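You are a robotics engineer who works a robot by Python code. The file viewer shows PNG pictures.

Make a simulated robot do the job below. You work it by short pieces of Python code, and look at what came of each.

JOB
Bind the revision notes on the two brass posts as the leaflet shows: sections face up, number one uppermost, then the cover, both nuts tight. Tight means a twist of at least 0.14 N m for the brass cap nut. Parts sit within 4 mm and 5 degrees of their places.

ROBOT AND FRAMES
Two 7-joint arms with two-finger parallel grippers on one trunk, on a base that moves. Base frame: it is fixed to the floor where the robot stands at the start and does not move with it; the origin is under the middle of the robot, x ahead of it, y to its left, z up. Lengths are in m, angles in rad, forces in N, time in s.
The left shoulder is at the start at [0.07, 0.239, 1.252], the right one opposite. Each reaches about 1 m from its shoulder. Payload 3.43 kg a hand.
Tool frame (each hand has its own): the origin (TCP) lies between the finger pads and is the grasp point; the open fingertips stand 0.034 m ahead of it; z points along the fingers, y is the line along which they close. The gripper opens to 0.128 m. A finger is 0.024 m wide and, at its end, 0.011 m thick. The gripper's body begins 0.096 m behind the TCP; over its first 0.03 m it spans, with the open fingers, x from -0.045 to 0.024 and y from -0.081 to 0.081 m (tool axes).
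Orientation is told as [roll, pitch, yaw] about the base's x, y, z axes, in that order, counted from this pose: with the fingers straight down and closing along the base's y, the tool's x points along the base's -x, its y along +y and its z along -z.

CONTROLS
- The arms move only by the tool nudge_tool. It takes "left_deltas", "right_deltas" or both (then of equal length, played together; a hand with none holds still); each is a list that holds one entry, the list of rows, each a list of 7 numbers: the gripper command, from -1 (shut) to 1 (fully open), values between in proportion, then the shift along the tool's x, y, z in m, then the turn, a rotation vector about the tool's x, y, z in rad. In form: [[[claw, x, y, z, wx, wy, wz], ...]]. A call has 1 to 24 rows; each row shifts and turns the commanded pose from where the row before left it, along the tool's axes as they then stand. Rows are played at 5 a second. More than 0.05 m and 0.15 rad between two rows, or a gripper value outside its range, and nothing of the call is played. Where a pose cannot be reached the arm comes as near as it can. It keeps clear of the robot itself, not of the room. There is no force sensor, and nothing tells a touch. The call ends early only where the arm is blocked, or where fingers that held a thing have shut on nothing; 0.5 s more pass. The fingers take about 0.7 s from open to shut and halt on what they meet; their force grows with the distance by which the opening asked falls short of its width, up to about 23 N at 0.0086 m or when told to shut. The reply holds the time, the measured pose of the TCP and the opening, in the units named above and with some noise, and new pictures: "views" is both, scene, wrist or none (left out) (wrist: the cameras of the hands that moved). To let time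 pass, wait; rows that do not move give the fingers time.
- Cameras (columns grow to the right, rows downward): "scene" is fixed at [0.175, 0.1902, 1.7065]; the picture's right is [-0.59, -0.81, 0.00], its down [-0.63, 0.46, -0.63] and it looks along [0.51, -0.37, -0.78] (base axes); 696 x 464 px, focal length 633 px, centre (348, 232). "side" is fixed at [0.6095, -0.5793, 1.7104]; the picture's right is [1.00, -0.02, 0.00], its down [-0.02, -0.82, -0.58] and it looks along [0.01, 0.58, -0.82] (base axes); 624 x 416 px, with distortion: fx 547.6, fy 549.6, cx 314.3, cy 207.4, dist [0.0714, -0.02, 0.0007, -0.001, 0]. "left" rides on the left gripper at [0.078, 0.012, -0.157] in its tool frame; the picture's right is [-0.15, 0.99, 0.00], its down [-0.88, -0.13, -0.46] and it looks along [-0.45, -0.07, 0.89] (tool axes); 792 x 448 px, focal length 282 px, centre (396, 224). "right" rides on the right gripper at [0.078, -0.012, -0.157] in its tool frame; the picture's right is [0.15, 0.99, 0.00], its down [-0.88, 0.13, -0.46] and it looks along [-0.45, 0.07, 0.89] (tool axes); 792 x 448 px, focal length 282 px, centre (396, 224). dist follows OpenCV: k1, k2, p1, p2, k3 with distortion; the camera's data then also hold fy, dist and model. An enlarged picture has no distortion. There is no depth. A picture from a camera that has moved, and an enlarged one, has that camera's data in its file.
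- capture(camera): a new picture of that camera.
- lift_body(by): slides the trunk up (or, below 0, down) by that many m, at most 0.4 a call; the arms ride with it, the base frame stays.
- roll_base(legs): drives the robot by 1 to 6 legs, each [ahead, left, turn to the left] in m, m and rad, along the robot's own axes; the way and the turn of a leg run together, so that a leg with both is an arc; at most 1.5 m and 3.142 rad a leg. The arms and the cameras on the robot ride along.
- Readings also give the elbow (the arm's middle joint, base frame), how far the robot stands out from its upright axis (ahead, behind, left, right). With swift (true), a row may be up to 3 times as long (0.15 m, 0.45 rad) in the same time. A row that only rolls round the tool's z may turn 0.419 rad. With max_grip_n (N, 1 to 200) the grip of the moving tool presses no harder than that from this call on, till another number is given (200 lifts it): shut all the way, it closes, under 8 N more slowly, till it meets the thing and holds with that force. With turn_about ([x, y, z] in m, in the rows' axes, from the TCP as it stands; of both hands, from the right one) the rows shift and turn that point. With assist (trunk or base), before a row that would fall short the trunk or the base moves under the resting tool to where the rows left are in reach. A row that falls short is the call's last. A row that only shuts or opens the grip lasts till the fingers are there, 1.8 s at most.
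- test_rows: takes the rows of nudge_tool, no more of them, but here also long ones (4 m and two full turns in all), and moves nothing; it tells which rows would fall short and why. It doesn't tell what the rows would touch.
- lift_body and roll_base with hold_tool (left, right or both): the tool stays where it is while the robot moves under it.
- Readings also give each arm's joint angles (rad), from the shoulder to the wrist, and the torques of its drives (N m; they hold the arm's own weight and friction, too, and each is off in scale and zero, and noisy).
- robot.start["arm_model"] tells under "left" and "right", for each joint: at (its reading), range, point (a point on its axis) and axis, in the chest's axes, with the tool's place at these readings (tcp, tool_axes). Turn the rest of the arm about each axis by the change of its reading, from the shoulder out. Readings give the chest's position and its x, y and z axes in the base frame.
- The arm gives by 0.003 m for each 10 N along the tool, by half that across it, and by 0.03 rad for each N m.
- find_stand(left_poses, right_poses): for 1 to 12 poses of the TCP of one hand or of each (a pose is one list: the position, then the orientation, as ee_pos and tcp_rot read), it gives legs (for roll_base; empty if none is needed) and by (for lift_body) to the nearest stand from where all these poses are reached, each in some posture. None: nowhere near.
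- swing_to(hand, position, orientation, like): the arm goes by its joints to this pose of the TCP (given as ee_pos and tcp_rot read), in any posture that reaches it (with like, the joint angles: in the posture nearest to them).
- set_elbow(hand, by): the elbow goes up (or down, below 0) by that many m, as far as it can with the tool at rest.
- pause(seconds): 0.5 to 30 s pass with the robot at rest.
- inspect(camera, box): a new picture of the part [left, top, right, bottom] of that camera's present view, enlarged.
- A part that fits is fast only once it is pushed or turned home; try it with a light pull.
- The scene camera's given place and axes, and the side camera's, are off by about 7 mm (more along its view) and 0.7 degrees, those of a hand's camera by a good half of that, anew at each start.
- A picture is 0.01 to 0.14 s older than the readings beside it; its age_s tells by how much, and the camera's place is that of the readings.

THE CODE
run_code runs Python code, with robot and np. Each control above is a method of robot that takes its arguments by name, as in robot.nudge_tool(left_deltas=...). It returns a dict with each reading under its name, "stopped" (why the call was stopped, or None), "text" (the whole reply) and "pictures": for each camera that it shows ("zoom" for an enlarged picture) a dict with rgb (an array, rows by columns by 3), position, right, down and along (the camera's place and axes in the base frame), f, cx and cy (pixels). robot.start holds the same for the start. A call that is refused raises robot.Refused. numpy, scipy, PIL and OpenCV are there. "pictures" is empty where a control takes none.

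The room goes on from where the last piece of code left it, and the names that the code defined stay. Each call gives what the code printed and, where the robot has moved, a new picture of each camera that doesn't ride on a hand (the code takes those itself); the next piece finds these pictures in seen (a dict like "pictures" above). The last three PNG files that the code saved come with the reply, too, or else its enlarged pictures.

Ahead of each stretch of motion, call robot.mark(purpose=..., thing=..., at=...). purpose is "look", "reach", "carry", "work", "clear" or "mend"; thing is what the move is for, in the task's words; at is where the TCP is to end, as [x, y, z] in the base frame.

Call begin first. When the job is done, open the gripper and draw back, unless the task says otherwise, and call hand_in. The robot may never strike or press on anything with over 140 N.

Request:
begin()

```text
The code runs in /workdir/runs/start0.
time_s: 0.0
left_ee_pos: [0.7183, 0.1885, 1.1313]
left_tcp_rot: [0.001, 0.002, -0.001]
left_width: 0.1279
left_joint angles: [1.593, 0.459, -1.269, 1.276, 1.496, -1.873, 0.808]
left_joint torques: [31.14, 1.35, 9.14, 1.51, 0.06, 0.05, -0.06]
left_elbow: [0.4693, 0.4014, 1.269]
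right_ee_pos: [0.4655, -0.3834, 1.1335]
right_tcp_rot: [-0.002, 0.002, 0.0]
right_width: 0.1278
right_joint angles: [1.328, 1.143, -0.888, 2.14, -1.403, 2.009, -2.143]
right_joint torques: [14.08, 5.65, 8.83, -0.57, -0.06, 0.24, 0.04]
right_elbow: [0.2694, -0.6188, 1.225]
trunk travel left (down, up): [-0.732, 0.208]
robot x, y, heading: [0.0035, -0.0012, 0.002]
stands out: [0.774, 0.299, 0.485, 0.704]
chest position: [0.005, -0.0011, 1.2523]
chest axes: [[1.0, 0.0, -0.0042], [0.0, 1.0, 0.0009], [0.0042, -0.0009, 1.0]]
at 0 s; pictures: scene, side
```

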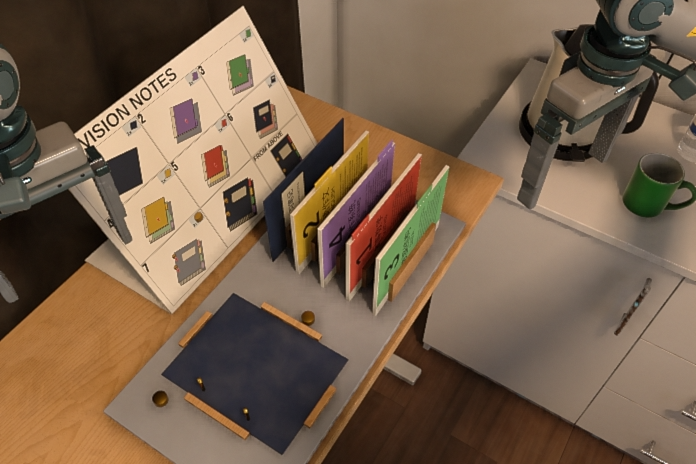

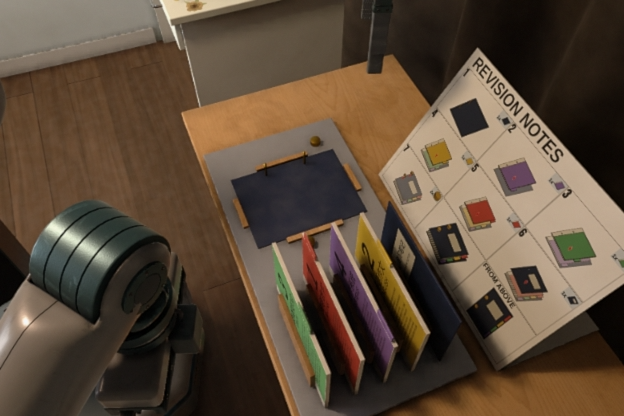

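```python
from PIL import Image
import cv2, json
print(robot.start.keys())
print(robot.start['text'])
def save(p,name):
    Image.fromarray(p['rgb'].astype(np.uint8)).save(name)
def zoom(cam,box,name):
    r=robot.inspect(camera=cam,box=box)
    p=r['pictures']['zoom']; save(p,name); print(name,p['rgb'].shape,{k:v for k,v in p.items() if k!='rgb'})
    return p
z1=zoom('scene',[60,0,330,320],'z1.png')
z2=zoom('side',[370,40,624,380],'z2.png')
z3=zoom('scene',[130,270,370,464],'z3.png')
```

```text
dict_keys(['stopped', 'text', 'time_s', 'left_ee_pos', 'left_tcp_rot', 'left_width', 'left_joint angles', 'left_joint torques', 'left_elbow', 'right_ee_pos', 'right_tcp_rot', 'right_width', 'right_joint angles', 'right_joint torques', 'right_elbow', 'trunk travel left (down, up)', 'robot x, y, heading', 'stands out', 'chest position', 'chest axes', 'pictures', 'arm_model'])
time_s: 0.0
left_ee_pos: [0.7183, 0.1885, 1.1313]
left_tcp_rot: [0.001, 0.002, -0.001]
left_width: 0.1279
left_joint angles: [1.593, 0.459, -1.269, 1.276, 1.496, -1.873, 0.808]
left_joint torques: [31.14, 1.35, 9.14, 1.51, 0.06, 0.05, -0.06]
left_elbow: [0.4693, 0.4014, 1.269]
right_ee_pos: [0.4655, -0.3834, 1.1335]
right_tcp_rot: [-0.002, 0.002, 0.0]
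right_width: 0.1278
right_joint angles: [1.328, 1.143, -0.888, 2.14, -1.403, 2.009, -2.143]
right_joint torques: [14.08, 5.65, 8.83, -0.57, -0.06, 0.24, 0.04]
right_elbow: [0.2694, -0.6188, 1.225]
trunk travel left (down, up): [-0.732, 0.208]
robot x, y, heading: [0.0035, -0.0012, 0.002]
stands out: [0.774, 0.299, 0.485, 0.704]
chest position: [0.005, -0.0011, 1.2523]
chest axes: [[1.0, 0.0, -0.0042], [0.0, 1.0, 0.0009], [0.0042, -0.0009, 1.0]]
z1.png (464, 696, 3) {'position': array([0.175 , 0.1902, 1.7065]), 'right': array([-0.5915, -0.8063,  0.    ]), 'down': array([-0.6269,  0.4599, -0.6289]), 'along': array([ 0.507 , -0.372 , -0.7775]), 'f': 918.1, 'cx': 504.6, 'cy': 336.4, 'age_s': 0.09}
z2.png (414, 624, 3) {'position': array([ 0.6095, -0.5793,  1.7104]), 'right': array([ 0.9997, -0.0224,  0.    ]), 'down': array([-0.0183, -0.817 , -0.5764]), 'along': array([ 0.0129,  0.5762, -0.8172]), 'f': 673.8, 'cx': 239.4, 'cy': 203.8, 'age_s': 0.097}
z3.png (464, 696, 3) {'position': array([0.175 , 0.1902, 1.7065]), 'right': array([-0.5915, -0.8063,  0.    ]), 'down': array([-0.6269,  0.4599, -0.6289]), 'along': array([ 0.507 , -0.372 , -0.7775]), 'f': 1514.4, 'cx': 582.4, 'cy': -90.9, 'age_s': 0.09}
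at 0 s; pictures: z1.png, z2.png, z3.png
```

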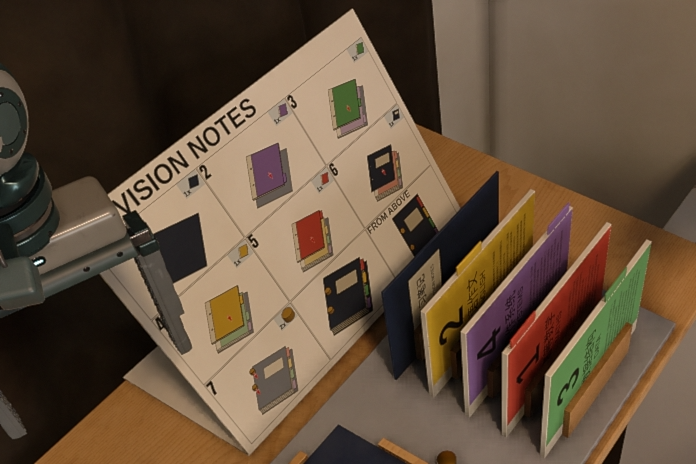

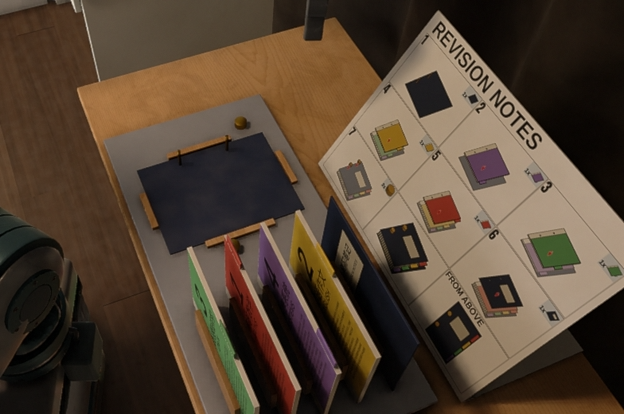

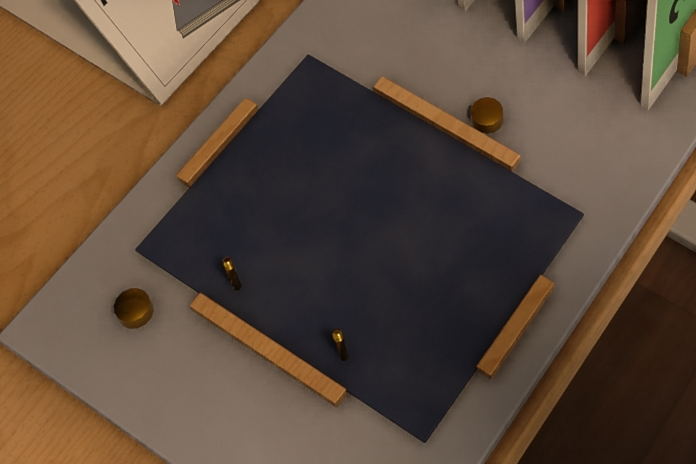

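```python
z1=zoom('scene',[155,150,305,290],'z1.png')
z2=zoom('side',[410,200,560,340],'z2.png')
z3=zoom('scene',[250,110,470,330],'z3.png')
```

```text
z1.png (464, 696, 3) {'position': array([0.175 , 0.1902, 1.7065]), 'right': array([-0.5915, -0.8063,  0.    ]), 'down': array([-0.6269,  0.4599, -0.6289]), 'along': array([ 0.507 , -0.372 , -0.7775]), 'f': 2098.5, 'cx': 739.1, 'cy': 271.8, 'age_s': 0.09}
z2.png (414, 624, 3) {'position': array([ 0.6095, -0.5793,  1.7104]), 'right': array([ 0.9997, -0.0224,  0.    ]), 'down': array([-0.0183, -0.817 , -0.5764]), 'along': array([ 0.0129,  0.5762, -0.8172]), 'f': 1634.7, 'cx': -192.6, 'cy': 21.8, 'age_s': 0.097}
z3.png (464, 696, 3) {'position': array([0.175 , 0.1902, 1.7065]), 'right': array([-0.5915, -0.8063,  0.    ]), 'down': array([-0.6269,  0.4599, -0.6289]), 'along': array([ 0.507 , -0.372 , -0.7775]), 'f': 1335.4, 'cx': 322.7, 'cy': 257.3, 'age_s': 0.09}
at 0 s; pictures: z1.png, z2.png, z3.png
```

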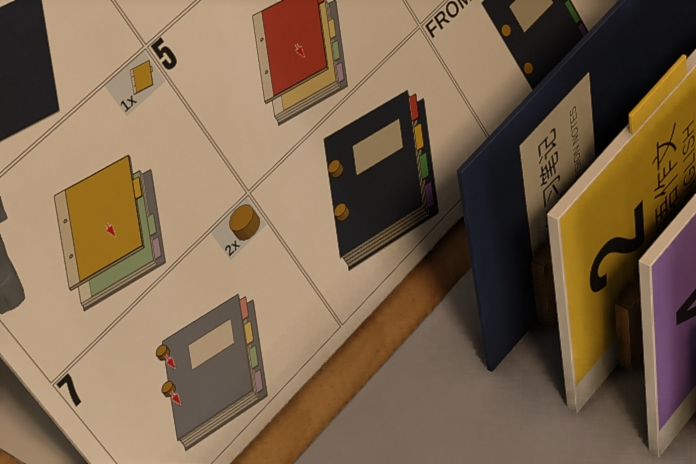

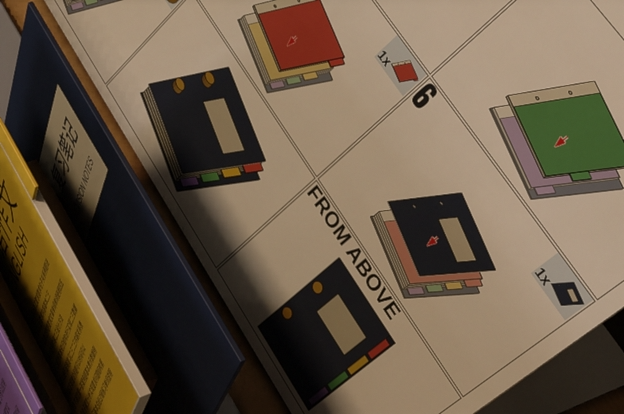

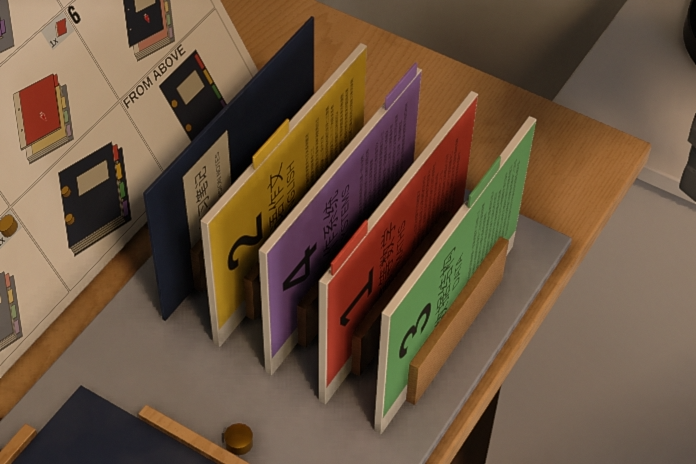

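```python
z4=zoom('side',[250,190,480,416],'z4.png')
for c in ['left','right']:
    p=robot.capture(camera=c)['pictures'][c]; save(p,c+'.png'); print({k:v for k,v in p.items() if k!='rgb'})
    globals()['p0_'+c]=p
print(robot.start['arm_model'])
print({c:{k:v for k,v in p.items() if k!='rgb'} for c,p in robot.start['pictures'].items()})
```

```text
z4.png (414, 624, 3) {'position': array([ 0.6095, -0.5793,  1.7104]), 'right': array([ 0.9997, -0.0224,  0.    ]), 'down': array([-0.0183, -0.817 , -0.5764]), 'along': array([ 0.0129,  0.5762, -0.8172]), 'f': 1016.7, 'cx': 218.5, 'cy': 32.1, 'age_s': 0.097}
{'position': array([0.6411, 0.2016, 1.2872]), 'right': array([ 1.457e-01,  9.894e-01, -1.000e-04]), 'down': array([ 0.8813, -0.1297,  0.4544]), 'along': array([ 0.4496, -0.0663, -0.8908]), 'f': 281.5, 'cx': 396.0, 'cy': 224.0, 'age_s': 0.043}
{'position': array([ 0.3878, -0.3953,  1.2895]), 'right': array([-0.1467,  0.9892,  0.0017]), 'down': array([0.881 , 0.1299, 0.455 ]), 'along': array([ 0.4499,  0.0683, -0.8904]), 'f': 281.5, 'cx': 396.0, 'cy': 224.0, 'age_s': 0.034}
{'left': {'at': [1.59401, 0.45955, -1.26868, 1.27671, 1.49592, -1.87361, 0.80879], 'range': [[-1.15192, 2.96706], [-0.40143, 2.56563], [-2.56563, 2.56563], [0.03491, 2.51327], [-2.86234, 2.86234], [-2.00713, 2.00713], [-3.00197, 3.00197]], 'point': [[0.0648, 0.1645, 0.0005], [0.0648, 0.2406, 0.0004], [0.1799, 0.2976, 0.0035], [0.4621, 0.4027, 0.0209], [0.5569, 0.3503, 0.0514], [0.7073, 0.1924, 0.1208], [0.7077, 0.1923, 0.0658]], 'axis': [[0.0, -1.0, 0.0009], [-0.0274, 0.0009, 0.9996], [-0.8959, -0.4435, -0.0241], [0.1581, -0.2676, -0.9505], [-0.657, 0.6901, -0.3035], [-0.7232, -0.6906, -0.0046], [-0.0072, 0.0009, 1.0]], 'slides': [False, False, False, False, False, False, False], 'tcp': [0.709, 0.1922, -0.1152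], 'tool_axes': [[-1.0, -0.0003, -0.0072], [-0.0003, 1.0, -0.0009], [0.0072, -0.0009, -1.0]]}, 'right': {'at': [1.3275, 1.14371, -0.88872, 2.13995, -1.4029, 2.00905, -2.14309], 'range': [[-1.15192, 2.96706], [-0.40143, 2.56563], [-2.56563, 2.56563], [0.03491, 2.51327], [-2.86234, 2.86234], [-2.00713, 2.00713], [-3.00197, 3.00197]], 'point': [[0.0648, -0.1621, 0.0008], [0.0647, -0.2383, 0.0009], [0.1165, -0.3552, -0.0116], [0.2644, -0.6177, -0.0263], [0.3427, -0.555, 0.0249], [0.4542, -0.3806, 0.1226], [0.4546, -0.3807, 0.0676]], 'axis': [[0.0, -1.0, 0.0009], [-0.2368, -0.0009, -0.9715], [0.4025, -0.9103, -0.0972], [-0.3735, -0.2603, 0.8904], [0.4871, 0.7618, 0.4271], [-0.8407, 0.5414, -0.0068], [0.0074, -0.0011, -1.0]], 'slides': [False, False, False, False, False, False, False], 'tcp': [0.4559, -0.3809, -0.1134], 'tool_axes': [[-1.0, -0.0002, -0.0074], [-0.0002, 1.0, -0.0011], [0.0074, -0.0011, -1.0]]}}
{'scene': {'position': array([0.175 , 0.1902, 1.7065]), 'right': array([-0.5915, -0.8063,  0.    ]), 'down': array([-0.6269,  0.4599, -0.6289]), 'along': array([ 0.507 , -0.372 , -0.7775]), 'f': 633.2, 'cx': 348.0, 'cy': 232.0, 'age_s': 0.09}, 'right': {'position': array([ 0.3878, -0.3953,  1.2895]), 'right': array([-0.1467,  0.9892,  0.0017]), 'down': array([0.881 , 0.1299, 0.455 ]), 'along': array([ 0.4499,  0.0683, -0.8904]), 'f': 281.5, 'cx': 396.0, 'cy': 224.0, 'age_s': 0.034}, 'left': {'position': array([0.6411, 0.2016, 1.2872]), 'right': array([ 1.457e-01,  9.894e-01, -1.000e-04]), 'down': array([ 0.8813, -0.1297,  0.4544]), 'along': array([ 0.4496, -0.0663, -0.8908]), 'f': 281.5, 'cx': 396.0, 'cy': 224.0, 'age_s': 0.043}, 'side': {'position': array([ 0.6095, -0.5793,  1.7104]), 'right': array([ 0.9997, -0.0224,  0.    ]), 'down': array([-0.0183, -0.817 , -0.5764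]), 'along': array([ 0.0129,  0.5762, -0.8172]), 'f': 547.6, 'cx': 314.3, 'cy': 207.4, 'fy': 549.6, 'dist': array([ 0.0714, -0.02  ,  0.0007, -0.001 ,  0.    ]), 'model': 'radial', 'age_s': 0.097}}
at 0 s; pictures: z4.png, left.png, right.png
```

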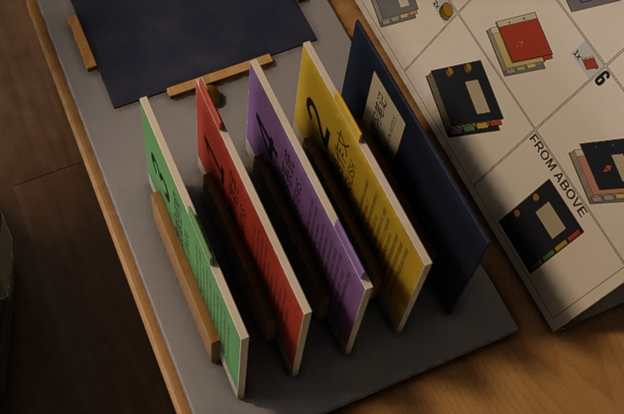

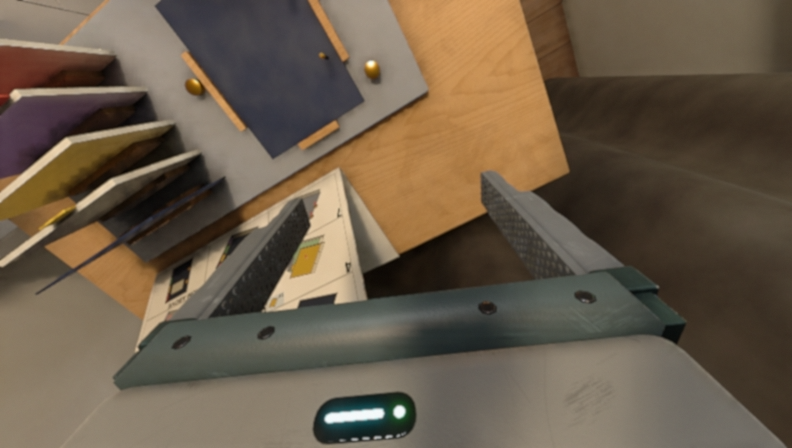

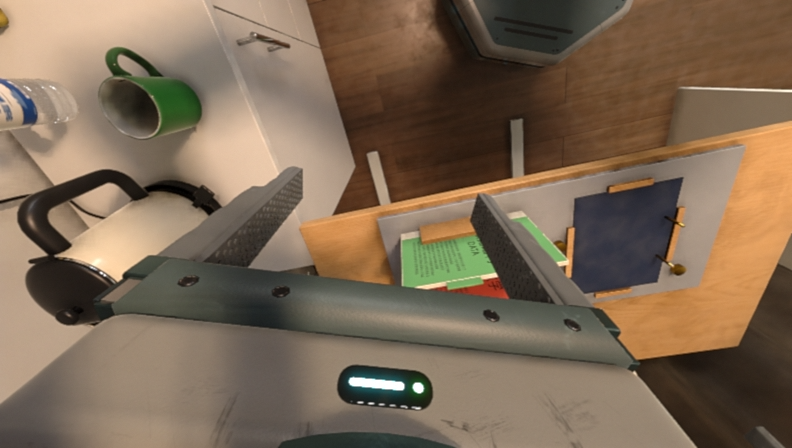

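```python
from scipy.spatial.transform import Rotation as Rot
from scipy.optimize import least_squares
Z={}
def zoom(cam,box,name,gamma=1.0,show=True):
    r=robot.inspect(camera=cam,box=box)
    p=r['pictures']['zoom']; p['cam']=cam; Z[name]=p
    if show:
        im=(255*(p['rgb']/255.)**gamma).astype(np.uint8)
        Image.fromarray(im).save(name+'.png')
    return p
def ray(p,u,v):
    x=(u-p['cx'])/p['f']; y=(v-p['cy'])/p.get('fy',p['f'])
    if 'dist' in p:
        K=np.array([[p['f'],0,p['cx']],[0,p['fy'],p['cy']],[0,0,1]])
        x,y=cv2.undistortPoints(np.array([[[u,v]]],float),K,np.array(p['dist'])).ravel()
    d=x*np.array(p['right'])+y*np.array(p['down'])+np.array(p['along'])
    return np.array(p['position']),d/np.linalg.norm(d)
def tri(obs):
    A=np.zeros((3,3));b=np.zeros(3);rs=[]
    for p,u,v in obs:
        o,d=ray(p,u,v);M=np.eye(3)-np.outer(d,d);A+=M;b+=M@o;rs.append((o,M))
    X=np.linalg.solve(A,b)
    return X,[round(float(np.linalg.norm(M@(X-o))),4) for o,M in rs]
def onz(p,u,v,z):
    o,d=ray(p,u,v);return o+d*(z-o[2])/d[2]
def proj(p,X):
    d=np.array(X)-p['position']
    z=d@p['along']
    return np.stack([p['cx']+p['f']*(d@p['right'])/z,p['cy']+p.get('fy',p['f'])*(d@p['down'])/z],-1)
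zoom('scene',[145,360,261,437],'s_posts',0.7)
zoom('side',[235,125,339,194],'d_posts',0.7)
zoom('left',[290,20,422,95],'l_posts',0.7)
```

```text
at 0 s; pictures: s_posts.png, d_posts.png, l_posts.png
```

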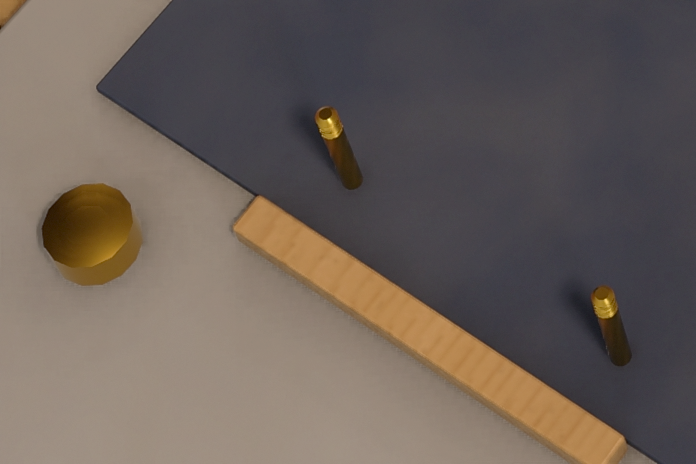

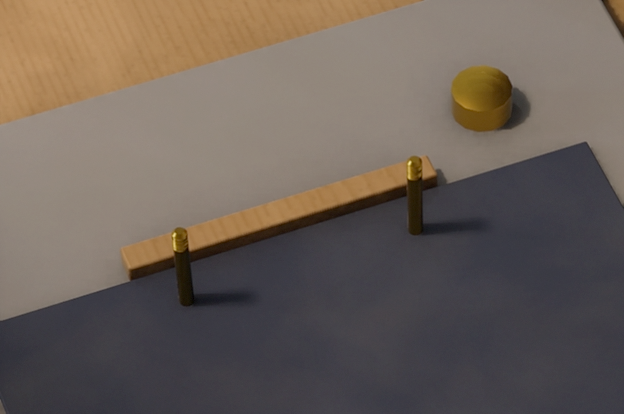

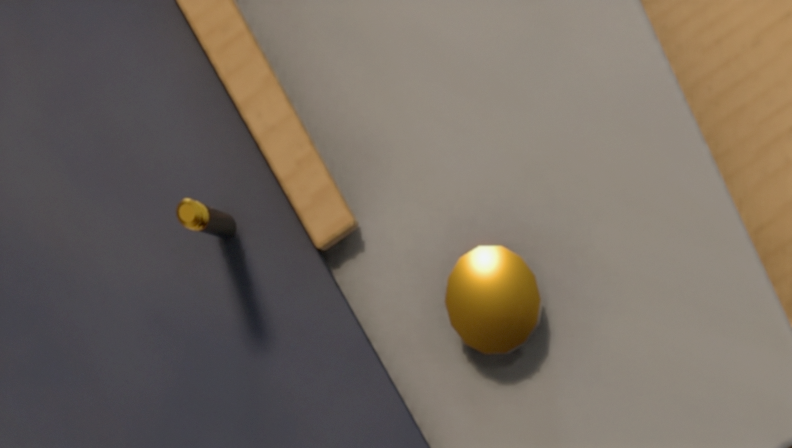

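```python
np.set_printoptions(precision=4,suppress=True,linewidth=160)
S=robot.start['pictures']['scene'];D=robot.start['pictures']['side'];L0=p0_left;R0=p0_right
s,d,l=Z['s_posts'],Z['d_posts'],Z['l_posts']
print('postF top',tri([(s,326,113),(d,414,160),(l,190,212)]))
print('postF bot',tri([(s,352,181),(d,416,229)]))
print('postN top',tri([(s,602,293),(d,179,232)]))
print('postN bot',tri([(s,621,357),(d,186,299)]))
print('cover FL',tri([(s,97,88),(d,587,142)]))
print('cover FR',tri([(S,234,293),(D,368,210),(L0,273,157)]))
print('cover NR',tri([(S,348,359),(D,258,248),(R0,574,198)]))
print('cover NL',tri([(S,282,454),(D,231,180),(R0,683,178)]))
print('green top L',tri([(S,377,259),(D,274,243),(R0,567,264)]))
print('green top R',tri([(S,446,166),(D,328,372),(R0,401,287)]))
print('green bot L',tri([(S,375,314),(R0,523,212)]))
print('green bot R',tri([(D,327,407),(R0,401,233)]))
print('cover top L',tri([(S,264,201),(D,389,201)]))
print('cover top R',tri([(S,343,118),(D,463,322),(L0,37,293)]))
print('cover bot L',tri([(S,273,261),(L0,224,178)]))
print('leaflet top L',tri([(D,477,48),(S,46,146)]))
print('leaflet bot L',tri([(D,379,174),(S,171,312),(L0,339,168)]))
```

```text
postF top (array([0.6054, 0.1213, 0.9076]), [0.004, 0.0023, 0.0027])
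postF bot (array([0.6074, 0.1233, 0.8692]), [0.0025, 0.0025])
postN top (array([0.5325, 0.0941, 0.9049]), [0.0026, 0.0026])
postN bot (array([0.5322, 0.0943, 0.8704]), [0.0026, 0.0026])
cover FL (array([0.6657, 0.1613, 0.868 ]), [0.0023, 0.0023])
cover FR (array([0.7207, 0.0067, 0.8716]), [0.0049, 0.0032, 0.0062])
cover NR (array([ 0.5222, -0.0722,  0.8607]), [0.009, 0.005, 0.0095])
cover NL (array([0.463 , 0.0827, 0.8619]), [0.0068, 0.0045, 0.008])
green top L (array([ 0.5621, -0.1493,  1.0043]), [0.0076, 0.0048, 0.0072])
green top R (array([ 0.6358, -0.346 ,  1.0025]), [0.0124, 0.0056, 0.0122])
green bot L (array([ 0.561 , -0.1515,  0.8587]), [0.0086, 0.0086])
green bot R (array([ 0.633 , -0.3449,  0.8417]), [0.0046, 0.0046])
cover top L (array([ 0.7408, -0.0769,  1.0156]), [0.0038, 0.0038])
cover top R (array([ 0.8168, -0.2781,  1.0142]), [0.0076, 0.0027, 0.0066])
cover bot L (array([ 0.7314, -0.0686,  0.8871]), [0.0009, 0.0009])
leaflet top L (array([0.8944, 0.1465, 1.129 ]), [0.0067, 0.0067])
leaflet bot L (array([0.7521, 0.0992, 0.8636]), [0.0031, 0.0067, 0.0055])
at 0 s; pictures: none, as the robot has not moved
```

```python
zoom('scene',[255,185,395,278],'s_rackLt',0.7)
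zoom('scene',[260,245,410,345],'s_rackLb',0.6)
zoom('scene',[325,110,465,203],'s_rackRt',0.7)
```

```text
at 0 s; pictures: s_rackLt.png, s_rackLb.png, s_rackRt.png
```

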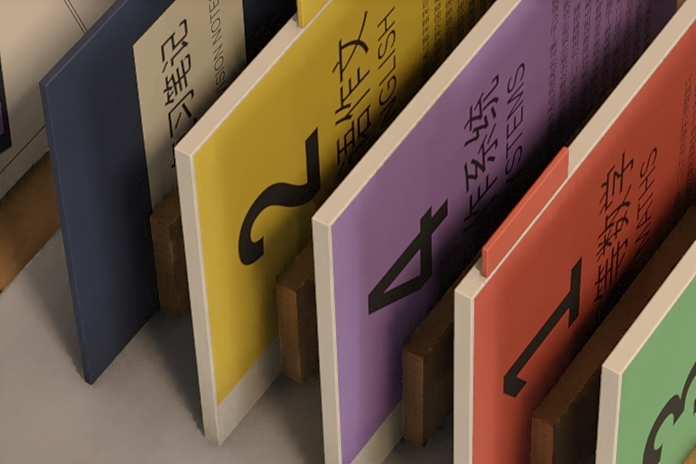

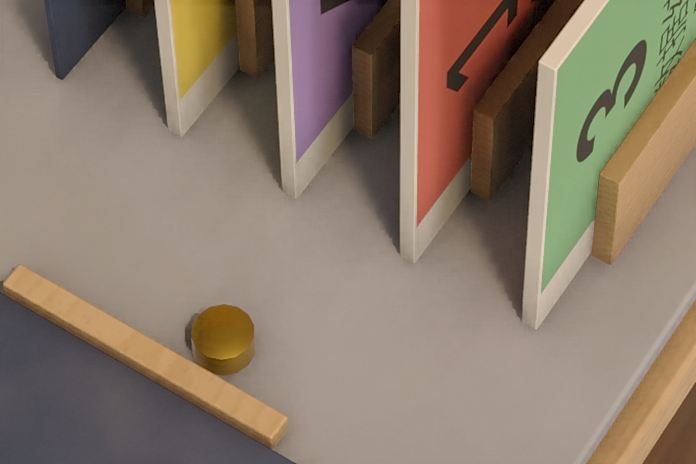

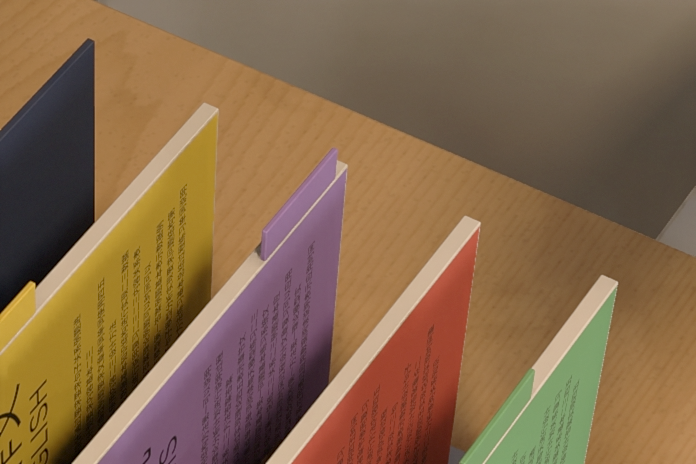

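```python
zoom('side',[250,185,400,285],'d_rackLt',0.6)
zoom('side',[295,330,425,416],'d_rackR1',0.6)
zoom('side',[370,300,490,380],'d_rackR2',0.6)
```

```text
at 0 s; pictures: d_rackLt.png, d_rackR1.png, d_rackR2.png
```

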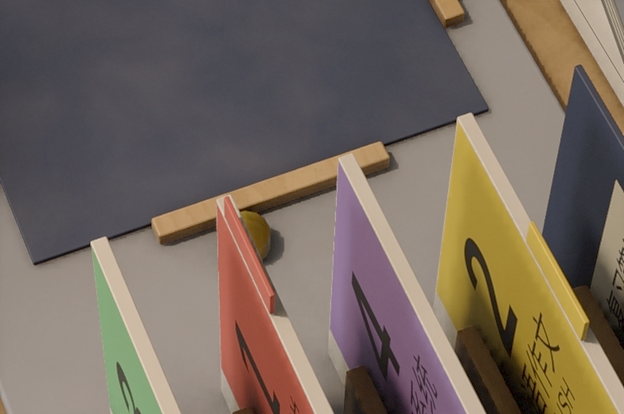

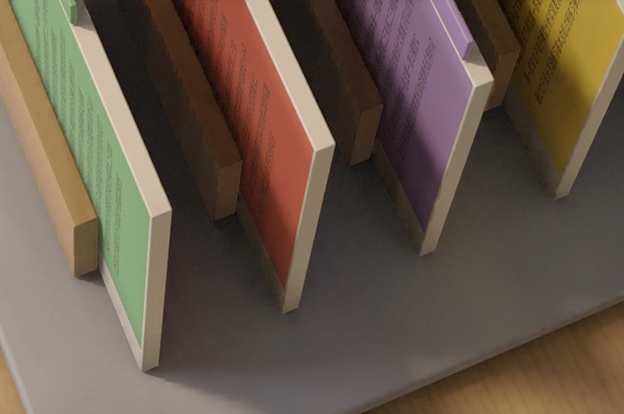

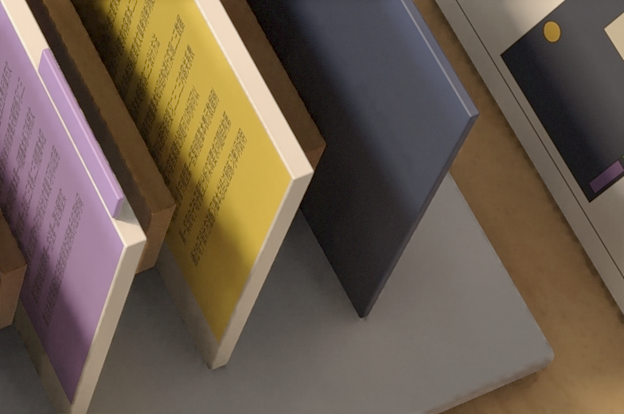

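```python
zoom('left',[0,30,300,200],'l_rack',0.7)
zoom('right',[390,190,600,310],'r_rack',0.8)
zoom('right',[540,165,770,305],'r_base',0.8)
```

```text
at 0 s; pictures: l_rack.png, r_rack.png, r_base.png
```

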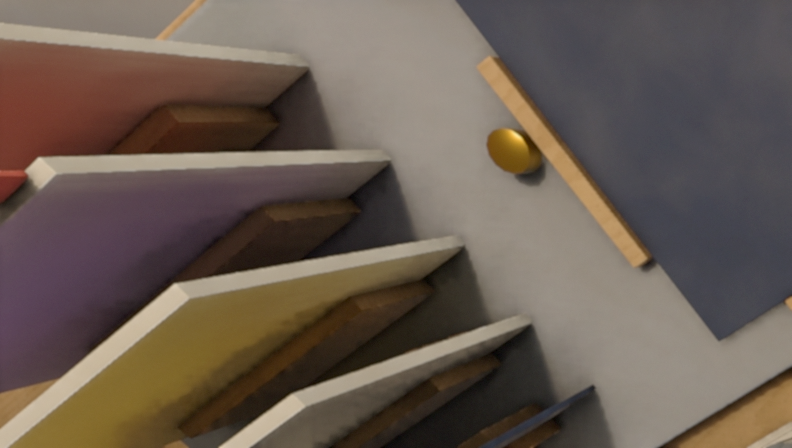

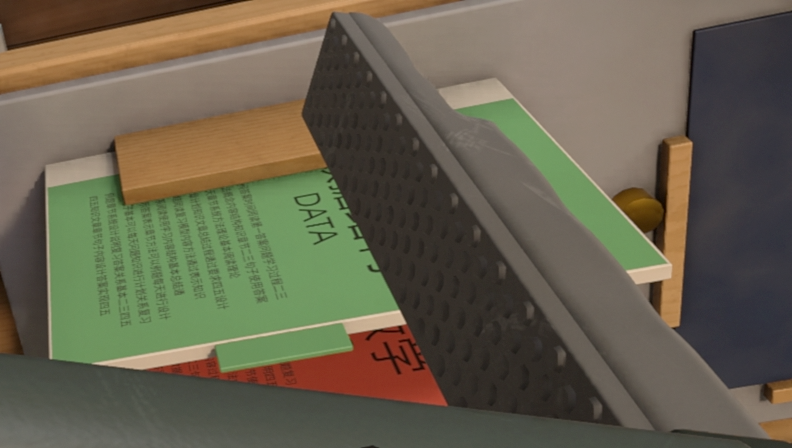

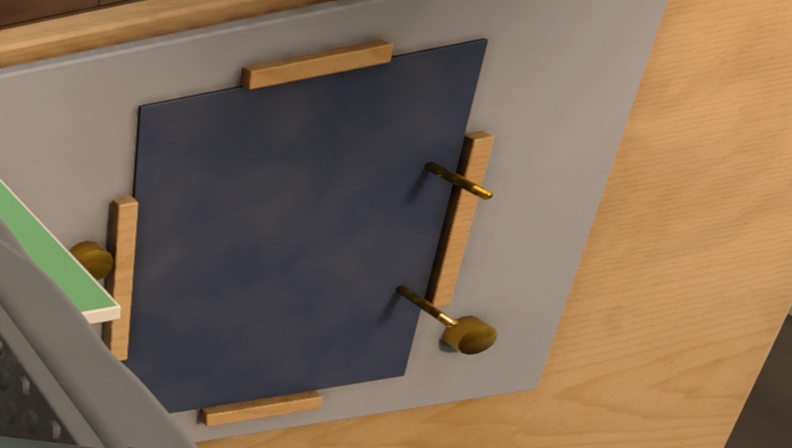

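```python
OBS={
'pFt':[('s_posts',326,113),('d_posts',414,160),('l_posts',187,211)],
'pNt':[('s_posts',602,293),('d_posts',179,232),('r_base',490,195)],
'pFb':[('s_posts',351.5,179.5),('d_posts',415.5,229),('r_base',402,290),('l_posts',224,225)],
'pNb':[('s_posts',620.5,355.5),('d_posts',186,299.5),('r_base',431,167)],
'cFL':[('s_posts',97,88),('d_posts',587,142),('r_base',404,375)],
'cNR':[('r_base',140,106),('d_rackLt',34,262)],
'cFR':[('d_rackLt',488,109),('l_rack',720,340)],
'gFR':[('s_rackLb',21,265),('d_rackLt',390,157),('l_rack',635,267)],
'gFL':[('s_rackLb',2,284),('d_rackLt',381,142),('l_rack',648,260),('r_base',127,358),('r_rack',679,325)],
'gNR':[('s_rackLb',288,417),('d_rackLt',158,235),('l_rack',477,66),('r_base',116,204),('r_rack',666,147)],
'gNL':[('s_rackLb',269,439),('d_rackLt',151,220),('l_rack',491,57),('r_base',137,202),('r_rack',692,143)],
'G_tLf':[('s_rackLt',619,374),('s_rackLb',554,69),('d_rackLt',91,242),('r_rack',671,264),('r_base',119,306)],
'G_tLb':[('s_rackLt',602,365),('s_rackLb',538,61),('d_rackLt',106,237),('r_rack',671,279),('r_base',119,319)],
'R_tLf':[('s_rackLt',472,298),('d_rackLt',216,200),('l_rack',39,158)],
'R_tLb':[('s_rackLt',455,289),('d_rackLt',231,195),('l_rack',56,173)],
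'P_tLf':[('s_rackLt',328,225),('d_rackLt',338,158),('l_rack',175,283)],
'P_tLb':[('s_rackLt',312,217),('d_rackLt',352,153),('l_rack',190,298)],
'Y_tLf':[('s_rackLt',190,155),('d_rackLt',457,117),('l_rack',293,394)],
'Y_tLb':[('s_rackLt',174,147),('d_rackLt',471,113),('l_rack',305,406)],
'C_tLf':[('s_rackLt',45,86),('d_rackLt',576,67)],
'C_tLb':[('s_rackLt',39,82),('d_rackLt',582,65)],
'G_tRf':[('s_rackRt',618,282),('d_rackR1',151,215)],
'G_tRb':[('s_rackRt',602,275),('d_rackR1',172,209)],
'R_tRf':[('s_rackRt',481,223),('d_rackR1',315,150)],
'R_tRb':[('s_rackRt',465,216),('d_rackR1',335,144)],
'P_tRf':[('s_rackRt',348,165),('d_rackR1',474,87),('d_rackR2',125,246)],
'Y_tRf':[('s_rackRt',219,109),('d_rackR2',294,179)],
'Y_tRb':[('s_rackRt',204,103),('d_rackR2',314,172)],
'C_tRf':[('s_rackRt',95,41),('d_rackR2',471,116)],
'C_tRb':[('s_rackRt',89,38),('d_rackR2',479,113)],
'G_bLf':[('s_rackLb',536,329),('r_rack',495,79)],
'G_bLb':[('s_rackLb',522,322),('l_rack',309,68)],
'R_bLb':[('s_rackLb',400,256),('l_rack',391,160)],
'P_bLb':[('s_rackLb',282,191),('l_rack',464,246)],
'Y_bLb':[('s_rackLb',168,130),('l_rack',532,322)],
'C_bLf':[('s_rackLb',62,80),('l_rack',594,387)],
'G_bRf':[('d_rackR1',142,372),('r_rack',45,165)],
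}
cams=['scene','side','left','right']
def camR(p):
    M=np.stack([p['right'],p['down'],p['along']],1)
    U,_,Vt=np.linalg.svd(M);return U@Vt
def corr(p,c):
    # c: translation and rotation in the camera's own axes
    M=camR(p);q=dict(p);q['position']=p['position']+M@c[:3]
    M2=M@Rot.from_rotvec(c[3:]).as_matrix()
    q['right'],q['down'],q['along']=M2.T;return q
names=list(OBS)
X0=np.array([tri([(Z[n],u,v) for n,u,v in OBS[k]])[0] for k in names])
sig={'scene':[.005,.005,.008,.008,.008,.008],'side':[.005,.005,.008,.008,.008,.008],'left':[.003,.003,.004,.005,.005,.005],'right':[.003,.003,.004,.005,.005,.005]}
level=[['cFL','cNR','cFR','pFb','pNb'],['pFt','pNt'],['gFR','gFL','gNR','gNL'],[k for k in names if k[1:3]=='_t' and k[0]!='C'],[k for k in names if k[1:3]=='_b']]
def res(x):
    C={c:x[6*i:6*i+6] for i,c in enumerate(cams)};X=dict(zip(names,x[24:].reshape(-1,3)))
    P={n:corr(Z[n],C[Z[n]['cam']]) for n in Z}
    r=[]
    for k in names:
        for n,u,v in OBS[k]: r+=list((proj(P[n],X[k])-[u+.5,v+.5])/1.0)
    for c in cams: r+=list(C[c]/sig[c])
    for g in level:
        z=np.array([X[k][2] for k in g]); r+=list((z-z.mean())/0.0004)
    r+=list((X['pFt']-X['pFb'])[:2]/.0003)+list((X['pNt']-X['pNb'])[:2]/.0003)
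    return np.array(r)
sol=least_squares(res,np.r_[np.zeros(24),X0.ravel()],loss='soft_l1',x_scale=0.01)
CC={c:sol.x[6*i:6*i+6] for i,c in enumerate(cams)};XP=dict(zip(names,sol.x[24:].reshape(-1,3)))
print(CC, np.sqrt(np.mean(sol.fun**2)),np.abs(sol.fun).max())
dd=XP['cFR']-XP['cNR'];yaw=np.arctan2(dd[1],dd[0]);dd=XP['pFt']-XP['pNt'];print(np.degrees(yaw),np.degrees(np.arctan2(dd[1],dd[0])))
O=(XP['pFb']+XP['pNb'])/2;RT=Rot.from_euler('z',yaw).as_matrix();print(O)
for k in names: print(k,XP[k],(RT.T@(XP[k]-O)*1000).round(1))
```

```text
{'scene': array([ 0.0072,  0.0013, -0.0001, -0.0083,  0.0026, -0.0006]), 'side': array([-0.0004,  0.0034,  0.0018, -0.0055, -0.001 , -0.0081]), 'left': array([0.0006, 0.0013, 0.0024, 0.0027, 0.0072, 0.0052]), 'right': array([ 0.0015,  0.0006, -0.0033, -0.0037, -0.0085, -0.0029])} 0.6010204333859164 3.08392048912026
21.294475563455986 21.20419636909744
[0.5653 0.1056 0.8552]
pFt [0.603  0.12   0.8906] [40.4 -0.2 35.5]
pNt [0.5276 0.0908 0.8906] [-40.5  -0.1  35.4]
pFb [0.6031 0.1202 0.8551] [40.5 -0.1 -0.1]
pNb [0.5276 0.0909 0.8553] [-40.5   0.1   0.1]
cFL [0.6614 0.1586 0.8541] [108.8  14.5  -1.1]
cNR [ 0.519  -0.0758  0.8546] [-109.1 -152.1   -0.6]
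cFR [0.7217 0.0033 0.8543] [ 108.5 -152.1   -0.8]
gFR [ 0.6751 -0.0264  0.8591] [  54.4 -162.8    3.9]
gFL [ 0.672  -0.0174  0.859 ] [  54.7 -153.3    3.9]
gNR [ 0.5737 -0.0662  0.8589] [ -54.6 -163.1    3.7]
gNL [ 0.5705 -0.0567  0.8591] [ -54.1 -153.1    3.9]
G_tLf [ 0.5548 -0.1542  1.0012] [-104.1 -238.2  146. ]
G_tLb [ 0.5601 -0.1521  1.0014] [ -98.5 -238.1  146.2]
R_tLf [ 0.6    -0.137   1.0013] [ -55.8 -238.6  146.1]
R_tLb [ 0.6053 -0.1349  1.0013] [ -50.1 -238.6  146.2]
P_tLf [ 0.6451 -0.1192  1.0014] [  -7.3 -238.4  146.3]
P_tLb [ 0.6505 -0.1172  1.0014] [  -1.5 -238.5  146.2]
Y_tLf [ 0.6904 -0.1016  1.0015] [  41.3 -238.5  146.3]
Y_tLb [ 0.6957 -0.0997  1.0015] [  46.9 -238.6  146.3]
C_tLf [ 0.7366 -0.0808  1.0037] [  91.9 -235.8  148.5]
C_tLb [ 0.7389 -0.0801  1.0039] [  94.3 -236.   148.7]
G_tRf [ 0.6311 -0.3512  1.0017] [-104.6 -449.4  146.5]
G_tRb [ 0.6367 -0.3495  1.0014] [ -98.8 -449.9  146.3]
R_tRf [ 0.6763 -0.3339  1.0015] [ -56.2 -449.7  146.4]
R_tRb [ 0.6819 -0.3321  1.0014] [ -50.3 -450.1  146.2]
P_tRf [ 0.7215 -0.3165  1.0016] [  -7.8 -450.   146.4]
Y_tRf [ 0.7671 -0.299   1.0015] [  41.  -450.2  146.4]
Y_tRb [ 0.7725 -0.2971  1.0014] [  46.8 -450.4  146.2]
C_tRf [ 0.8149 -0.2837  1.0048] [  91.1 -453.3  149.7]
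C_tRb [ 0.8171 -0.2829  1.0049] [  93.5 -453.4  149.8]
G_bLf [ 0.5553 -0.1545  0.8522] [-103.8 -238.7   -3. ]
G_bLb [ 0.5603 -0.1524  0.8522] [ -98.3 -238.6   -3. ]
R_bLb [ 0.6054 -0.1347  0.8523] [ -49.9 -238.4   -2.9]
P_bLb [ 0.6511 -0.1175  0.8523] [  -1.1 -238.9   -2.8]
Y_bLb [ 0.6959 -0.0997  0.8523] [  47.1 -238.7   -2.8]
C_bLf [ 0.737  -0.0811  0.8521] [  92.2 -236.2   -3.1]
G_bRf [ 0.6314 -0.352   0.8521] [-104.6 -450.3   -3.1]
at 0 s; pictures: none, as the robot has not moved
```

```python
zoom('scene',[480,20,690,220],'s_rgrip',0.7)
zoom('scene',[0,40,180,310],'s_lgrip',0.7)
zoom('scene',[370,160,520,330],'s_wall',0.7)
Sc=corr(S,CC['scene']);Dc=corr(D,CC['side']);Lc=corr(L0,CC['left']);Rc=corr(R0,CC['right'])
def toT(X): return (RT.T@(np.array(X)-O)*1000).round(1)
def ZC(n): return corr(Z[n],CC[Z[n]['cam']])
def show(n,obs):
    X,r=tri(obs);print(n,X,toT(X),r);return X
show('table NR corner',[(Sc,503,178),(Rc,301,222)])
show('table FL corner',[(Dc,394,55),(Lc,569,171)])
print('table NL',toT(onz(Dc,181,111,0.848)))
show('mat NR corner',[(Sc,465,223),(Rc,378,218)])
show('mat FL',[(Sc,104,411),(Dc,331,119),(Lc,428,93)])
show('leaflet top L',[(Dc,477,48),(Lc,380,470)])
show('leaflet bot L',[(Dc,379,174),(Sc,171,312),(Lc,339,168)])
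print('leaflet bot R',toT(onz(Dc,496,368,0.85)))
show('leaflet green',[(Dc,571,246),(Sc,238,70)])
show('leaflet purple',[(Dc,516,173),(Sc,184,117)])
show('leaflet grey',[(Dc,408,188),(Sc,189,260)])
show('mug top',[(Sc,660,167),(Rc,130,107)])
show('kettle top',[(Sc,575,35),(Rc,65,315)])
show('cab corner',[(Sc,425,345),(Rc,354,168)])
show('nut1 top',[(ZC('s_posts'),85,222),(ZC('d_posts'),482,82),(ZC('l_posts'),492,297)])
show('wall top R front',[(ZC('d_rackR1'),75,224),(ZC('r_rack'),125,190)])
show('wall top R back',[(ZC('d_rackR1'),97,217),(ZC('r_rack'),123,205)])
show('wall bot R front',[(ZC('d_rackR1'),74,278),(ZC('r_rack'),116,138)])
print('wall bot L front',toT(onz(ZC('s_rackLb'),610,265,0.852)))
show('green tab R top',[(ZC('s_rackRt'),535,370),(ZC('r_rack'),221,369)])
show('purple tab R top',[(ZC('s_rackRt'),338,150),(ZC('d_rackR2'),118,199)])
show('purple tab L top',[(ZC('s_rackRt'),267,233),(ZC('d_rackR2'),42,51)])
```

```text
table NR corner [ 0.6494 -0.5355  0.8369] [-154.5 -627.8  -18.3] [0.007, 0.007]
table FL corner [0.8191 0.4716 0.8303] [369.3 248.9 -24.9] [0.0011, 0.0011]
table NL [-151.1  239.8   -7.2]
mat NR corner [ 0.6096 -0.3967  0.8489] [-141.1 -484.    -6.2] [0.0028, 0.0028]
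mat FL [0.6628 0.2485 0.8469] [142.7  97.8  -8.2] [0.0005, 0.0019, 0.0023]
leaflet top L [0.8923 0.1374 1.1553] [316.2 -89.  300.1] [0.0297, 0.0297]
leaflet bot L [0.7523 0.0983 0.8472] [171.6 -74.7  -7.9] [0.0007, 0.0011, 0.0006]
leaflet bot R [ 169.  -494.2   -5.2]
leaflet green [ 0.9785 -0.1857  1.0427] [ 279.2 -421.4  187.5] [0.0028, 0.0028]
leaflet purple [ 0.9293 -0.0579  1.043 ] [ 279.8 -284.5  187.9] [0.0002, 0.0002]
leaflet grey [0.7982 0.0352 0.8841] [ 191.4 -150.2   28.9] [0.0009, 0.0009]
mug top [ 0.4712 -0.7255  0.9066] [-389.5 -740.1   51.5] [0.004, 0.004]
kettle top [ 0.7912 -0.8558  0.9587] [-138.6 -977.8  103.5] [0.0125, 0.0125]
cab corner [ 0.7713 -0.5421  0.0212] [ -43.3 -678.2 -833.9] [0.0063, 0.0063]
nut1 top [0.6258 0.1765 0.8652] [82.1 44.1 10. ] [0.0002, 0.0002, 0.0]
wall top R front [ 0.6107 -0.3207  0.9014] [-112.6 -413.6   46.3] [0.0, 0.0]
wall top R back [ 0.6173 -0.3199  0.9035] [-106.1 -415.3   48.3] [0.0006, 0.0006]
wall bot R front [ 0.6104 -0.322   0.8536] [-113.2 -414.7   -1.6] [0.0006, 0.0006]
wall bot L front [-111.9 -274.    -3.2]
green tab R top [ 0.61   -0.2968  1.0147] [-104.4 -391.1  159.5] [0.0001, 0.0001]
purple tab R top [ 0.7187 -0.3089  1.0149] [  -7.6 -441.8  159.7] [0.0, 0.0]
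purple tab L top [ 0.7029 -0.268   1.0146] [  -7.5 -398.   159.4] [0.0001, 0.0001]
at 0 s; pictures: s_rgrip.png, s_lgrip.png, s_wall.png
```

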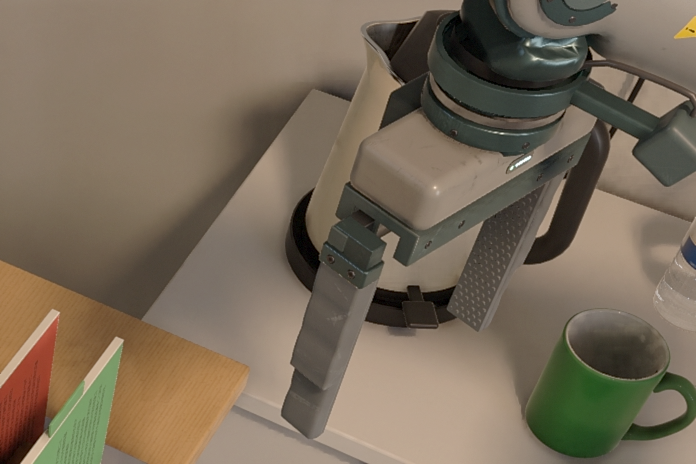

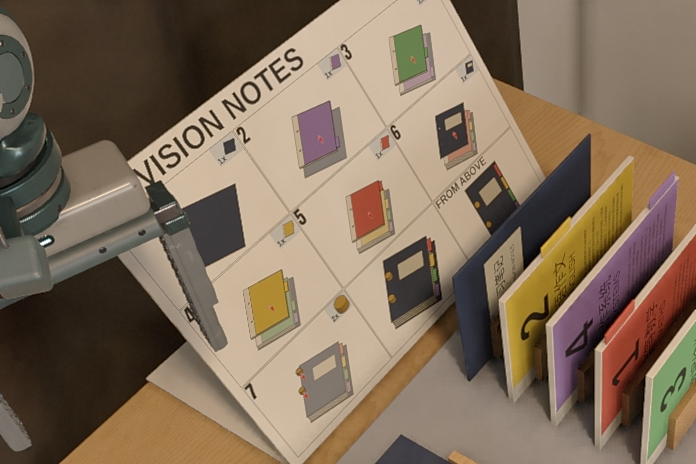

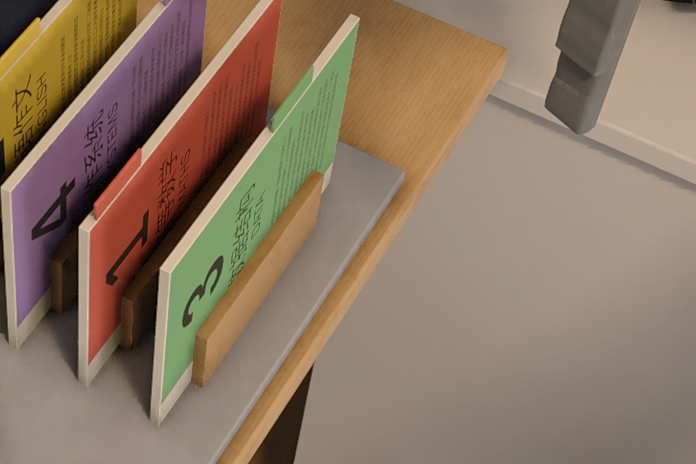

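```python
zoom('scene',[500,110,580,215],'s_rfing',0.6)
zoom('scene',[70,150,160,250],'s_lfing',0.6)
zoom('right',[130,150,330,280],'r_fing',0.7)
R0m=np.diag([-1.,1,-1])
def rpy2R(rpy): return Rot.from_euler('xyz',rpy).as_matrix()@R0m
def R2rpy(R): return Rot.from_matrix(R@R0m.T).as_euler('xyz')
def pose(r,h): return np.array(r[h+'_ee_pos']),rpy2R(r[h+'_tcp_rot'])
for n,h,sg in [('s_rfing','right',1),('s_lfing','left',-1),('r_fing','right',-1)]:
    p,R=pose(robot.start,h);im=np.array(Image.open(n+'.png'));c=ZC(n)
    for x in(-.012,.012):
        for t,col in((0,(255,0,0)),(.011,(0,255,0)),(.02,(0,0,255))):
            for z in np.arange(.034,-.07,-.01):
                q=proj(c,p+R@[x,sg*(.064+t),z]);cv2.circle(im,(int(q[0]),int(q[1])),1,col,-1)
    Image.fromarray(im).resize((im.shape[1]*3//2,im.shape[0]*3//2),Image.LANCZOS).save(n+'.png')
```

```text
at 0 s; pictures: s_rfing.png, s_lfing.png, r_fing.png
```

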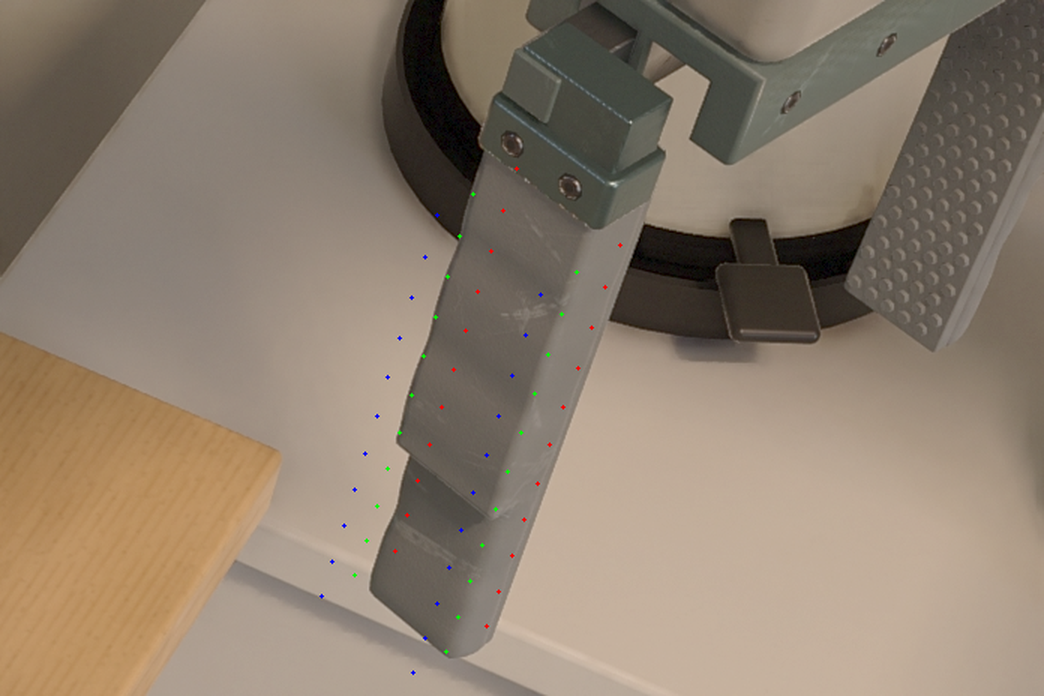

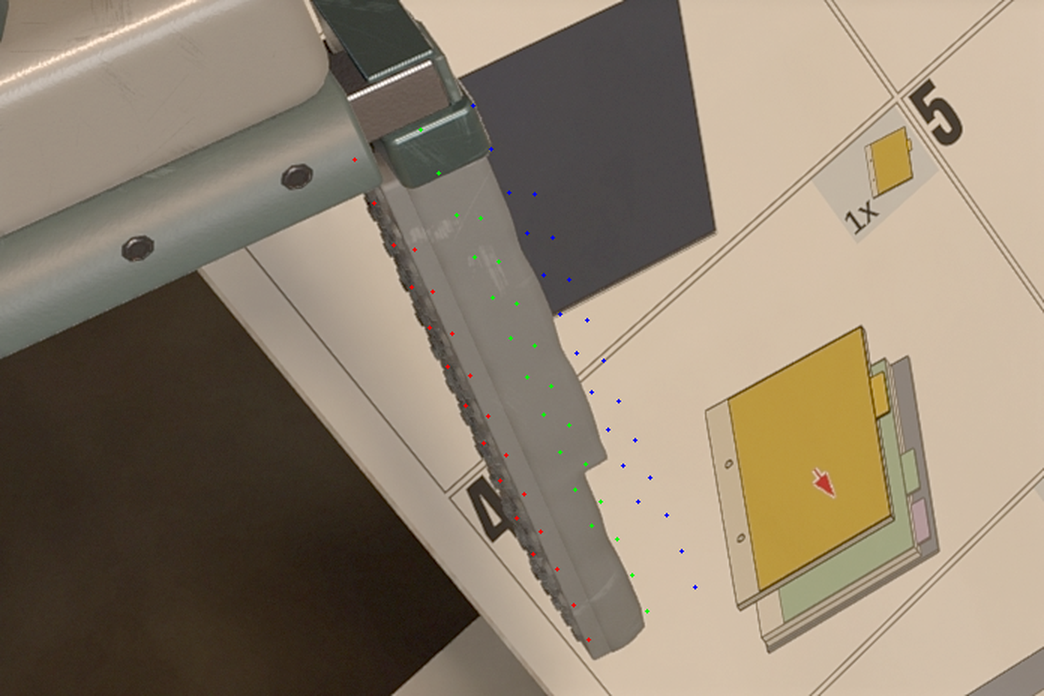

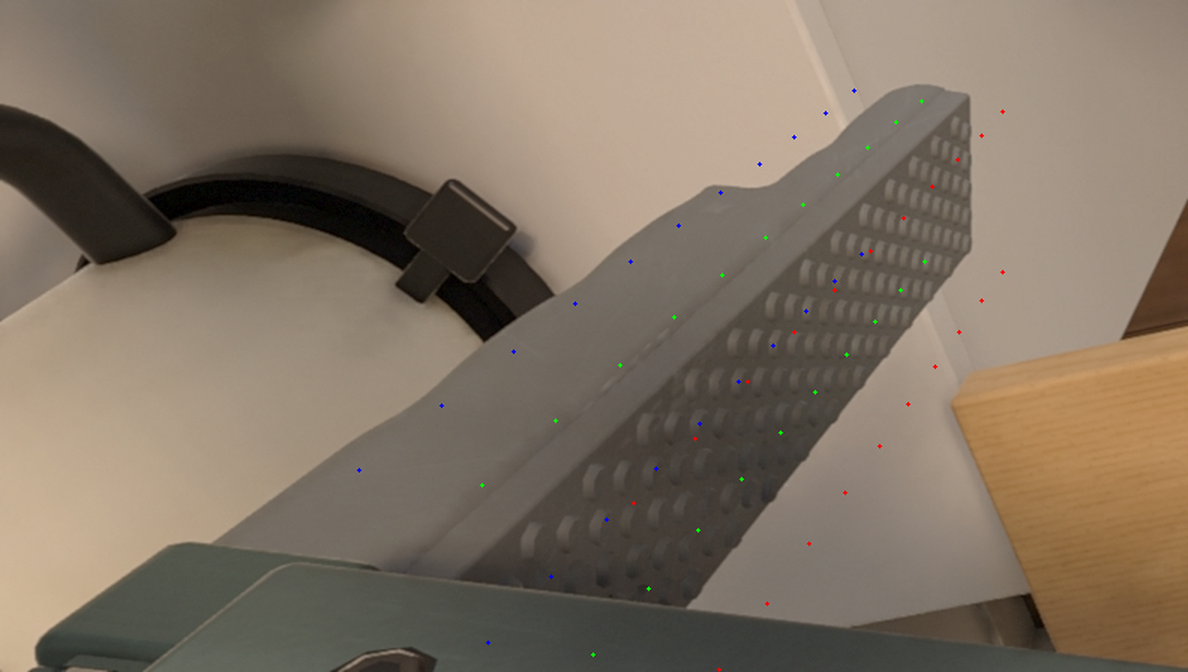

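```python
zoom('left',[270,150,530,270],'l_fing',0.7)
zoom('side',[340,20,420,85],'d_lfing',0.6)
zoom('scene',[0,255,70,315],'s_lfing2',0.6)
```

```text
at 0 s; pictures: l_fing.png, d_lfing.png, s_lfing2.png
```

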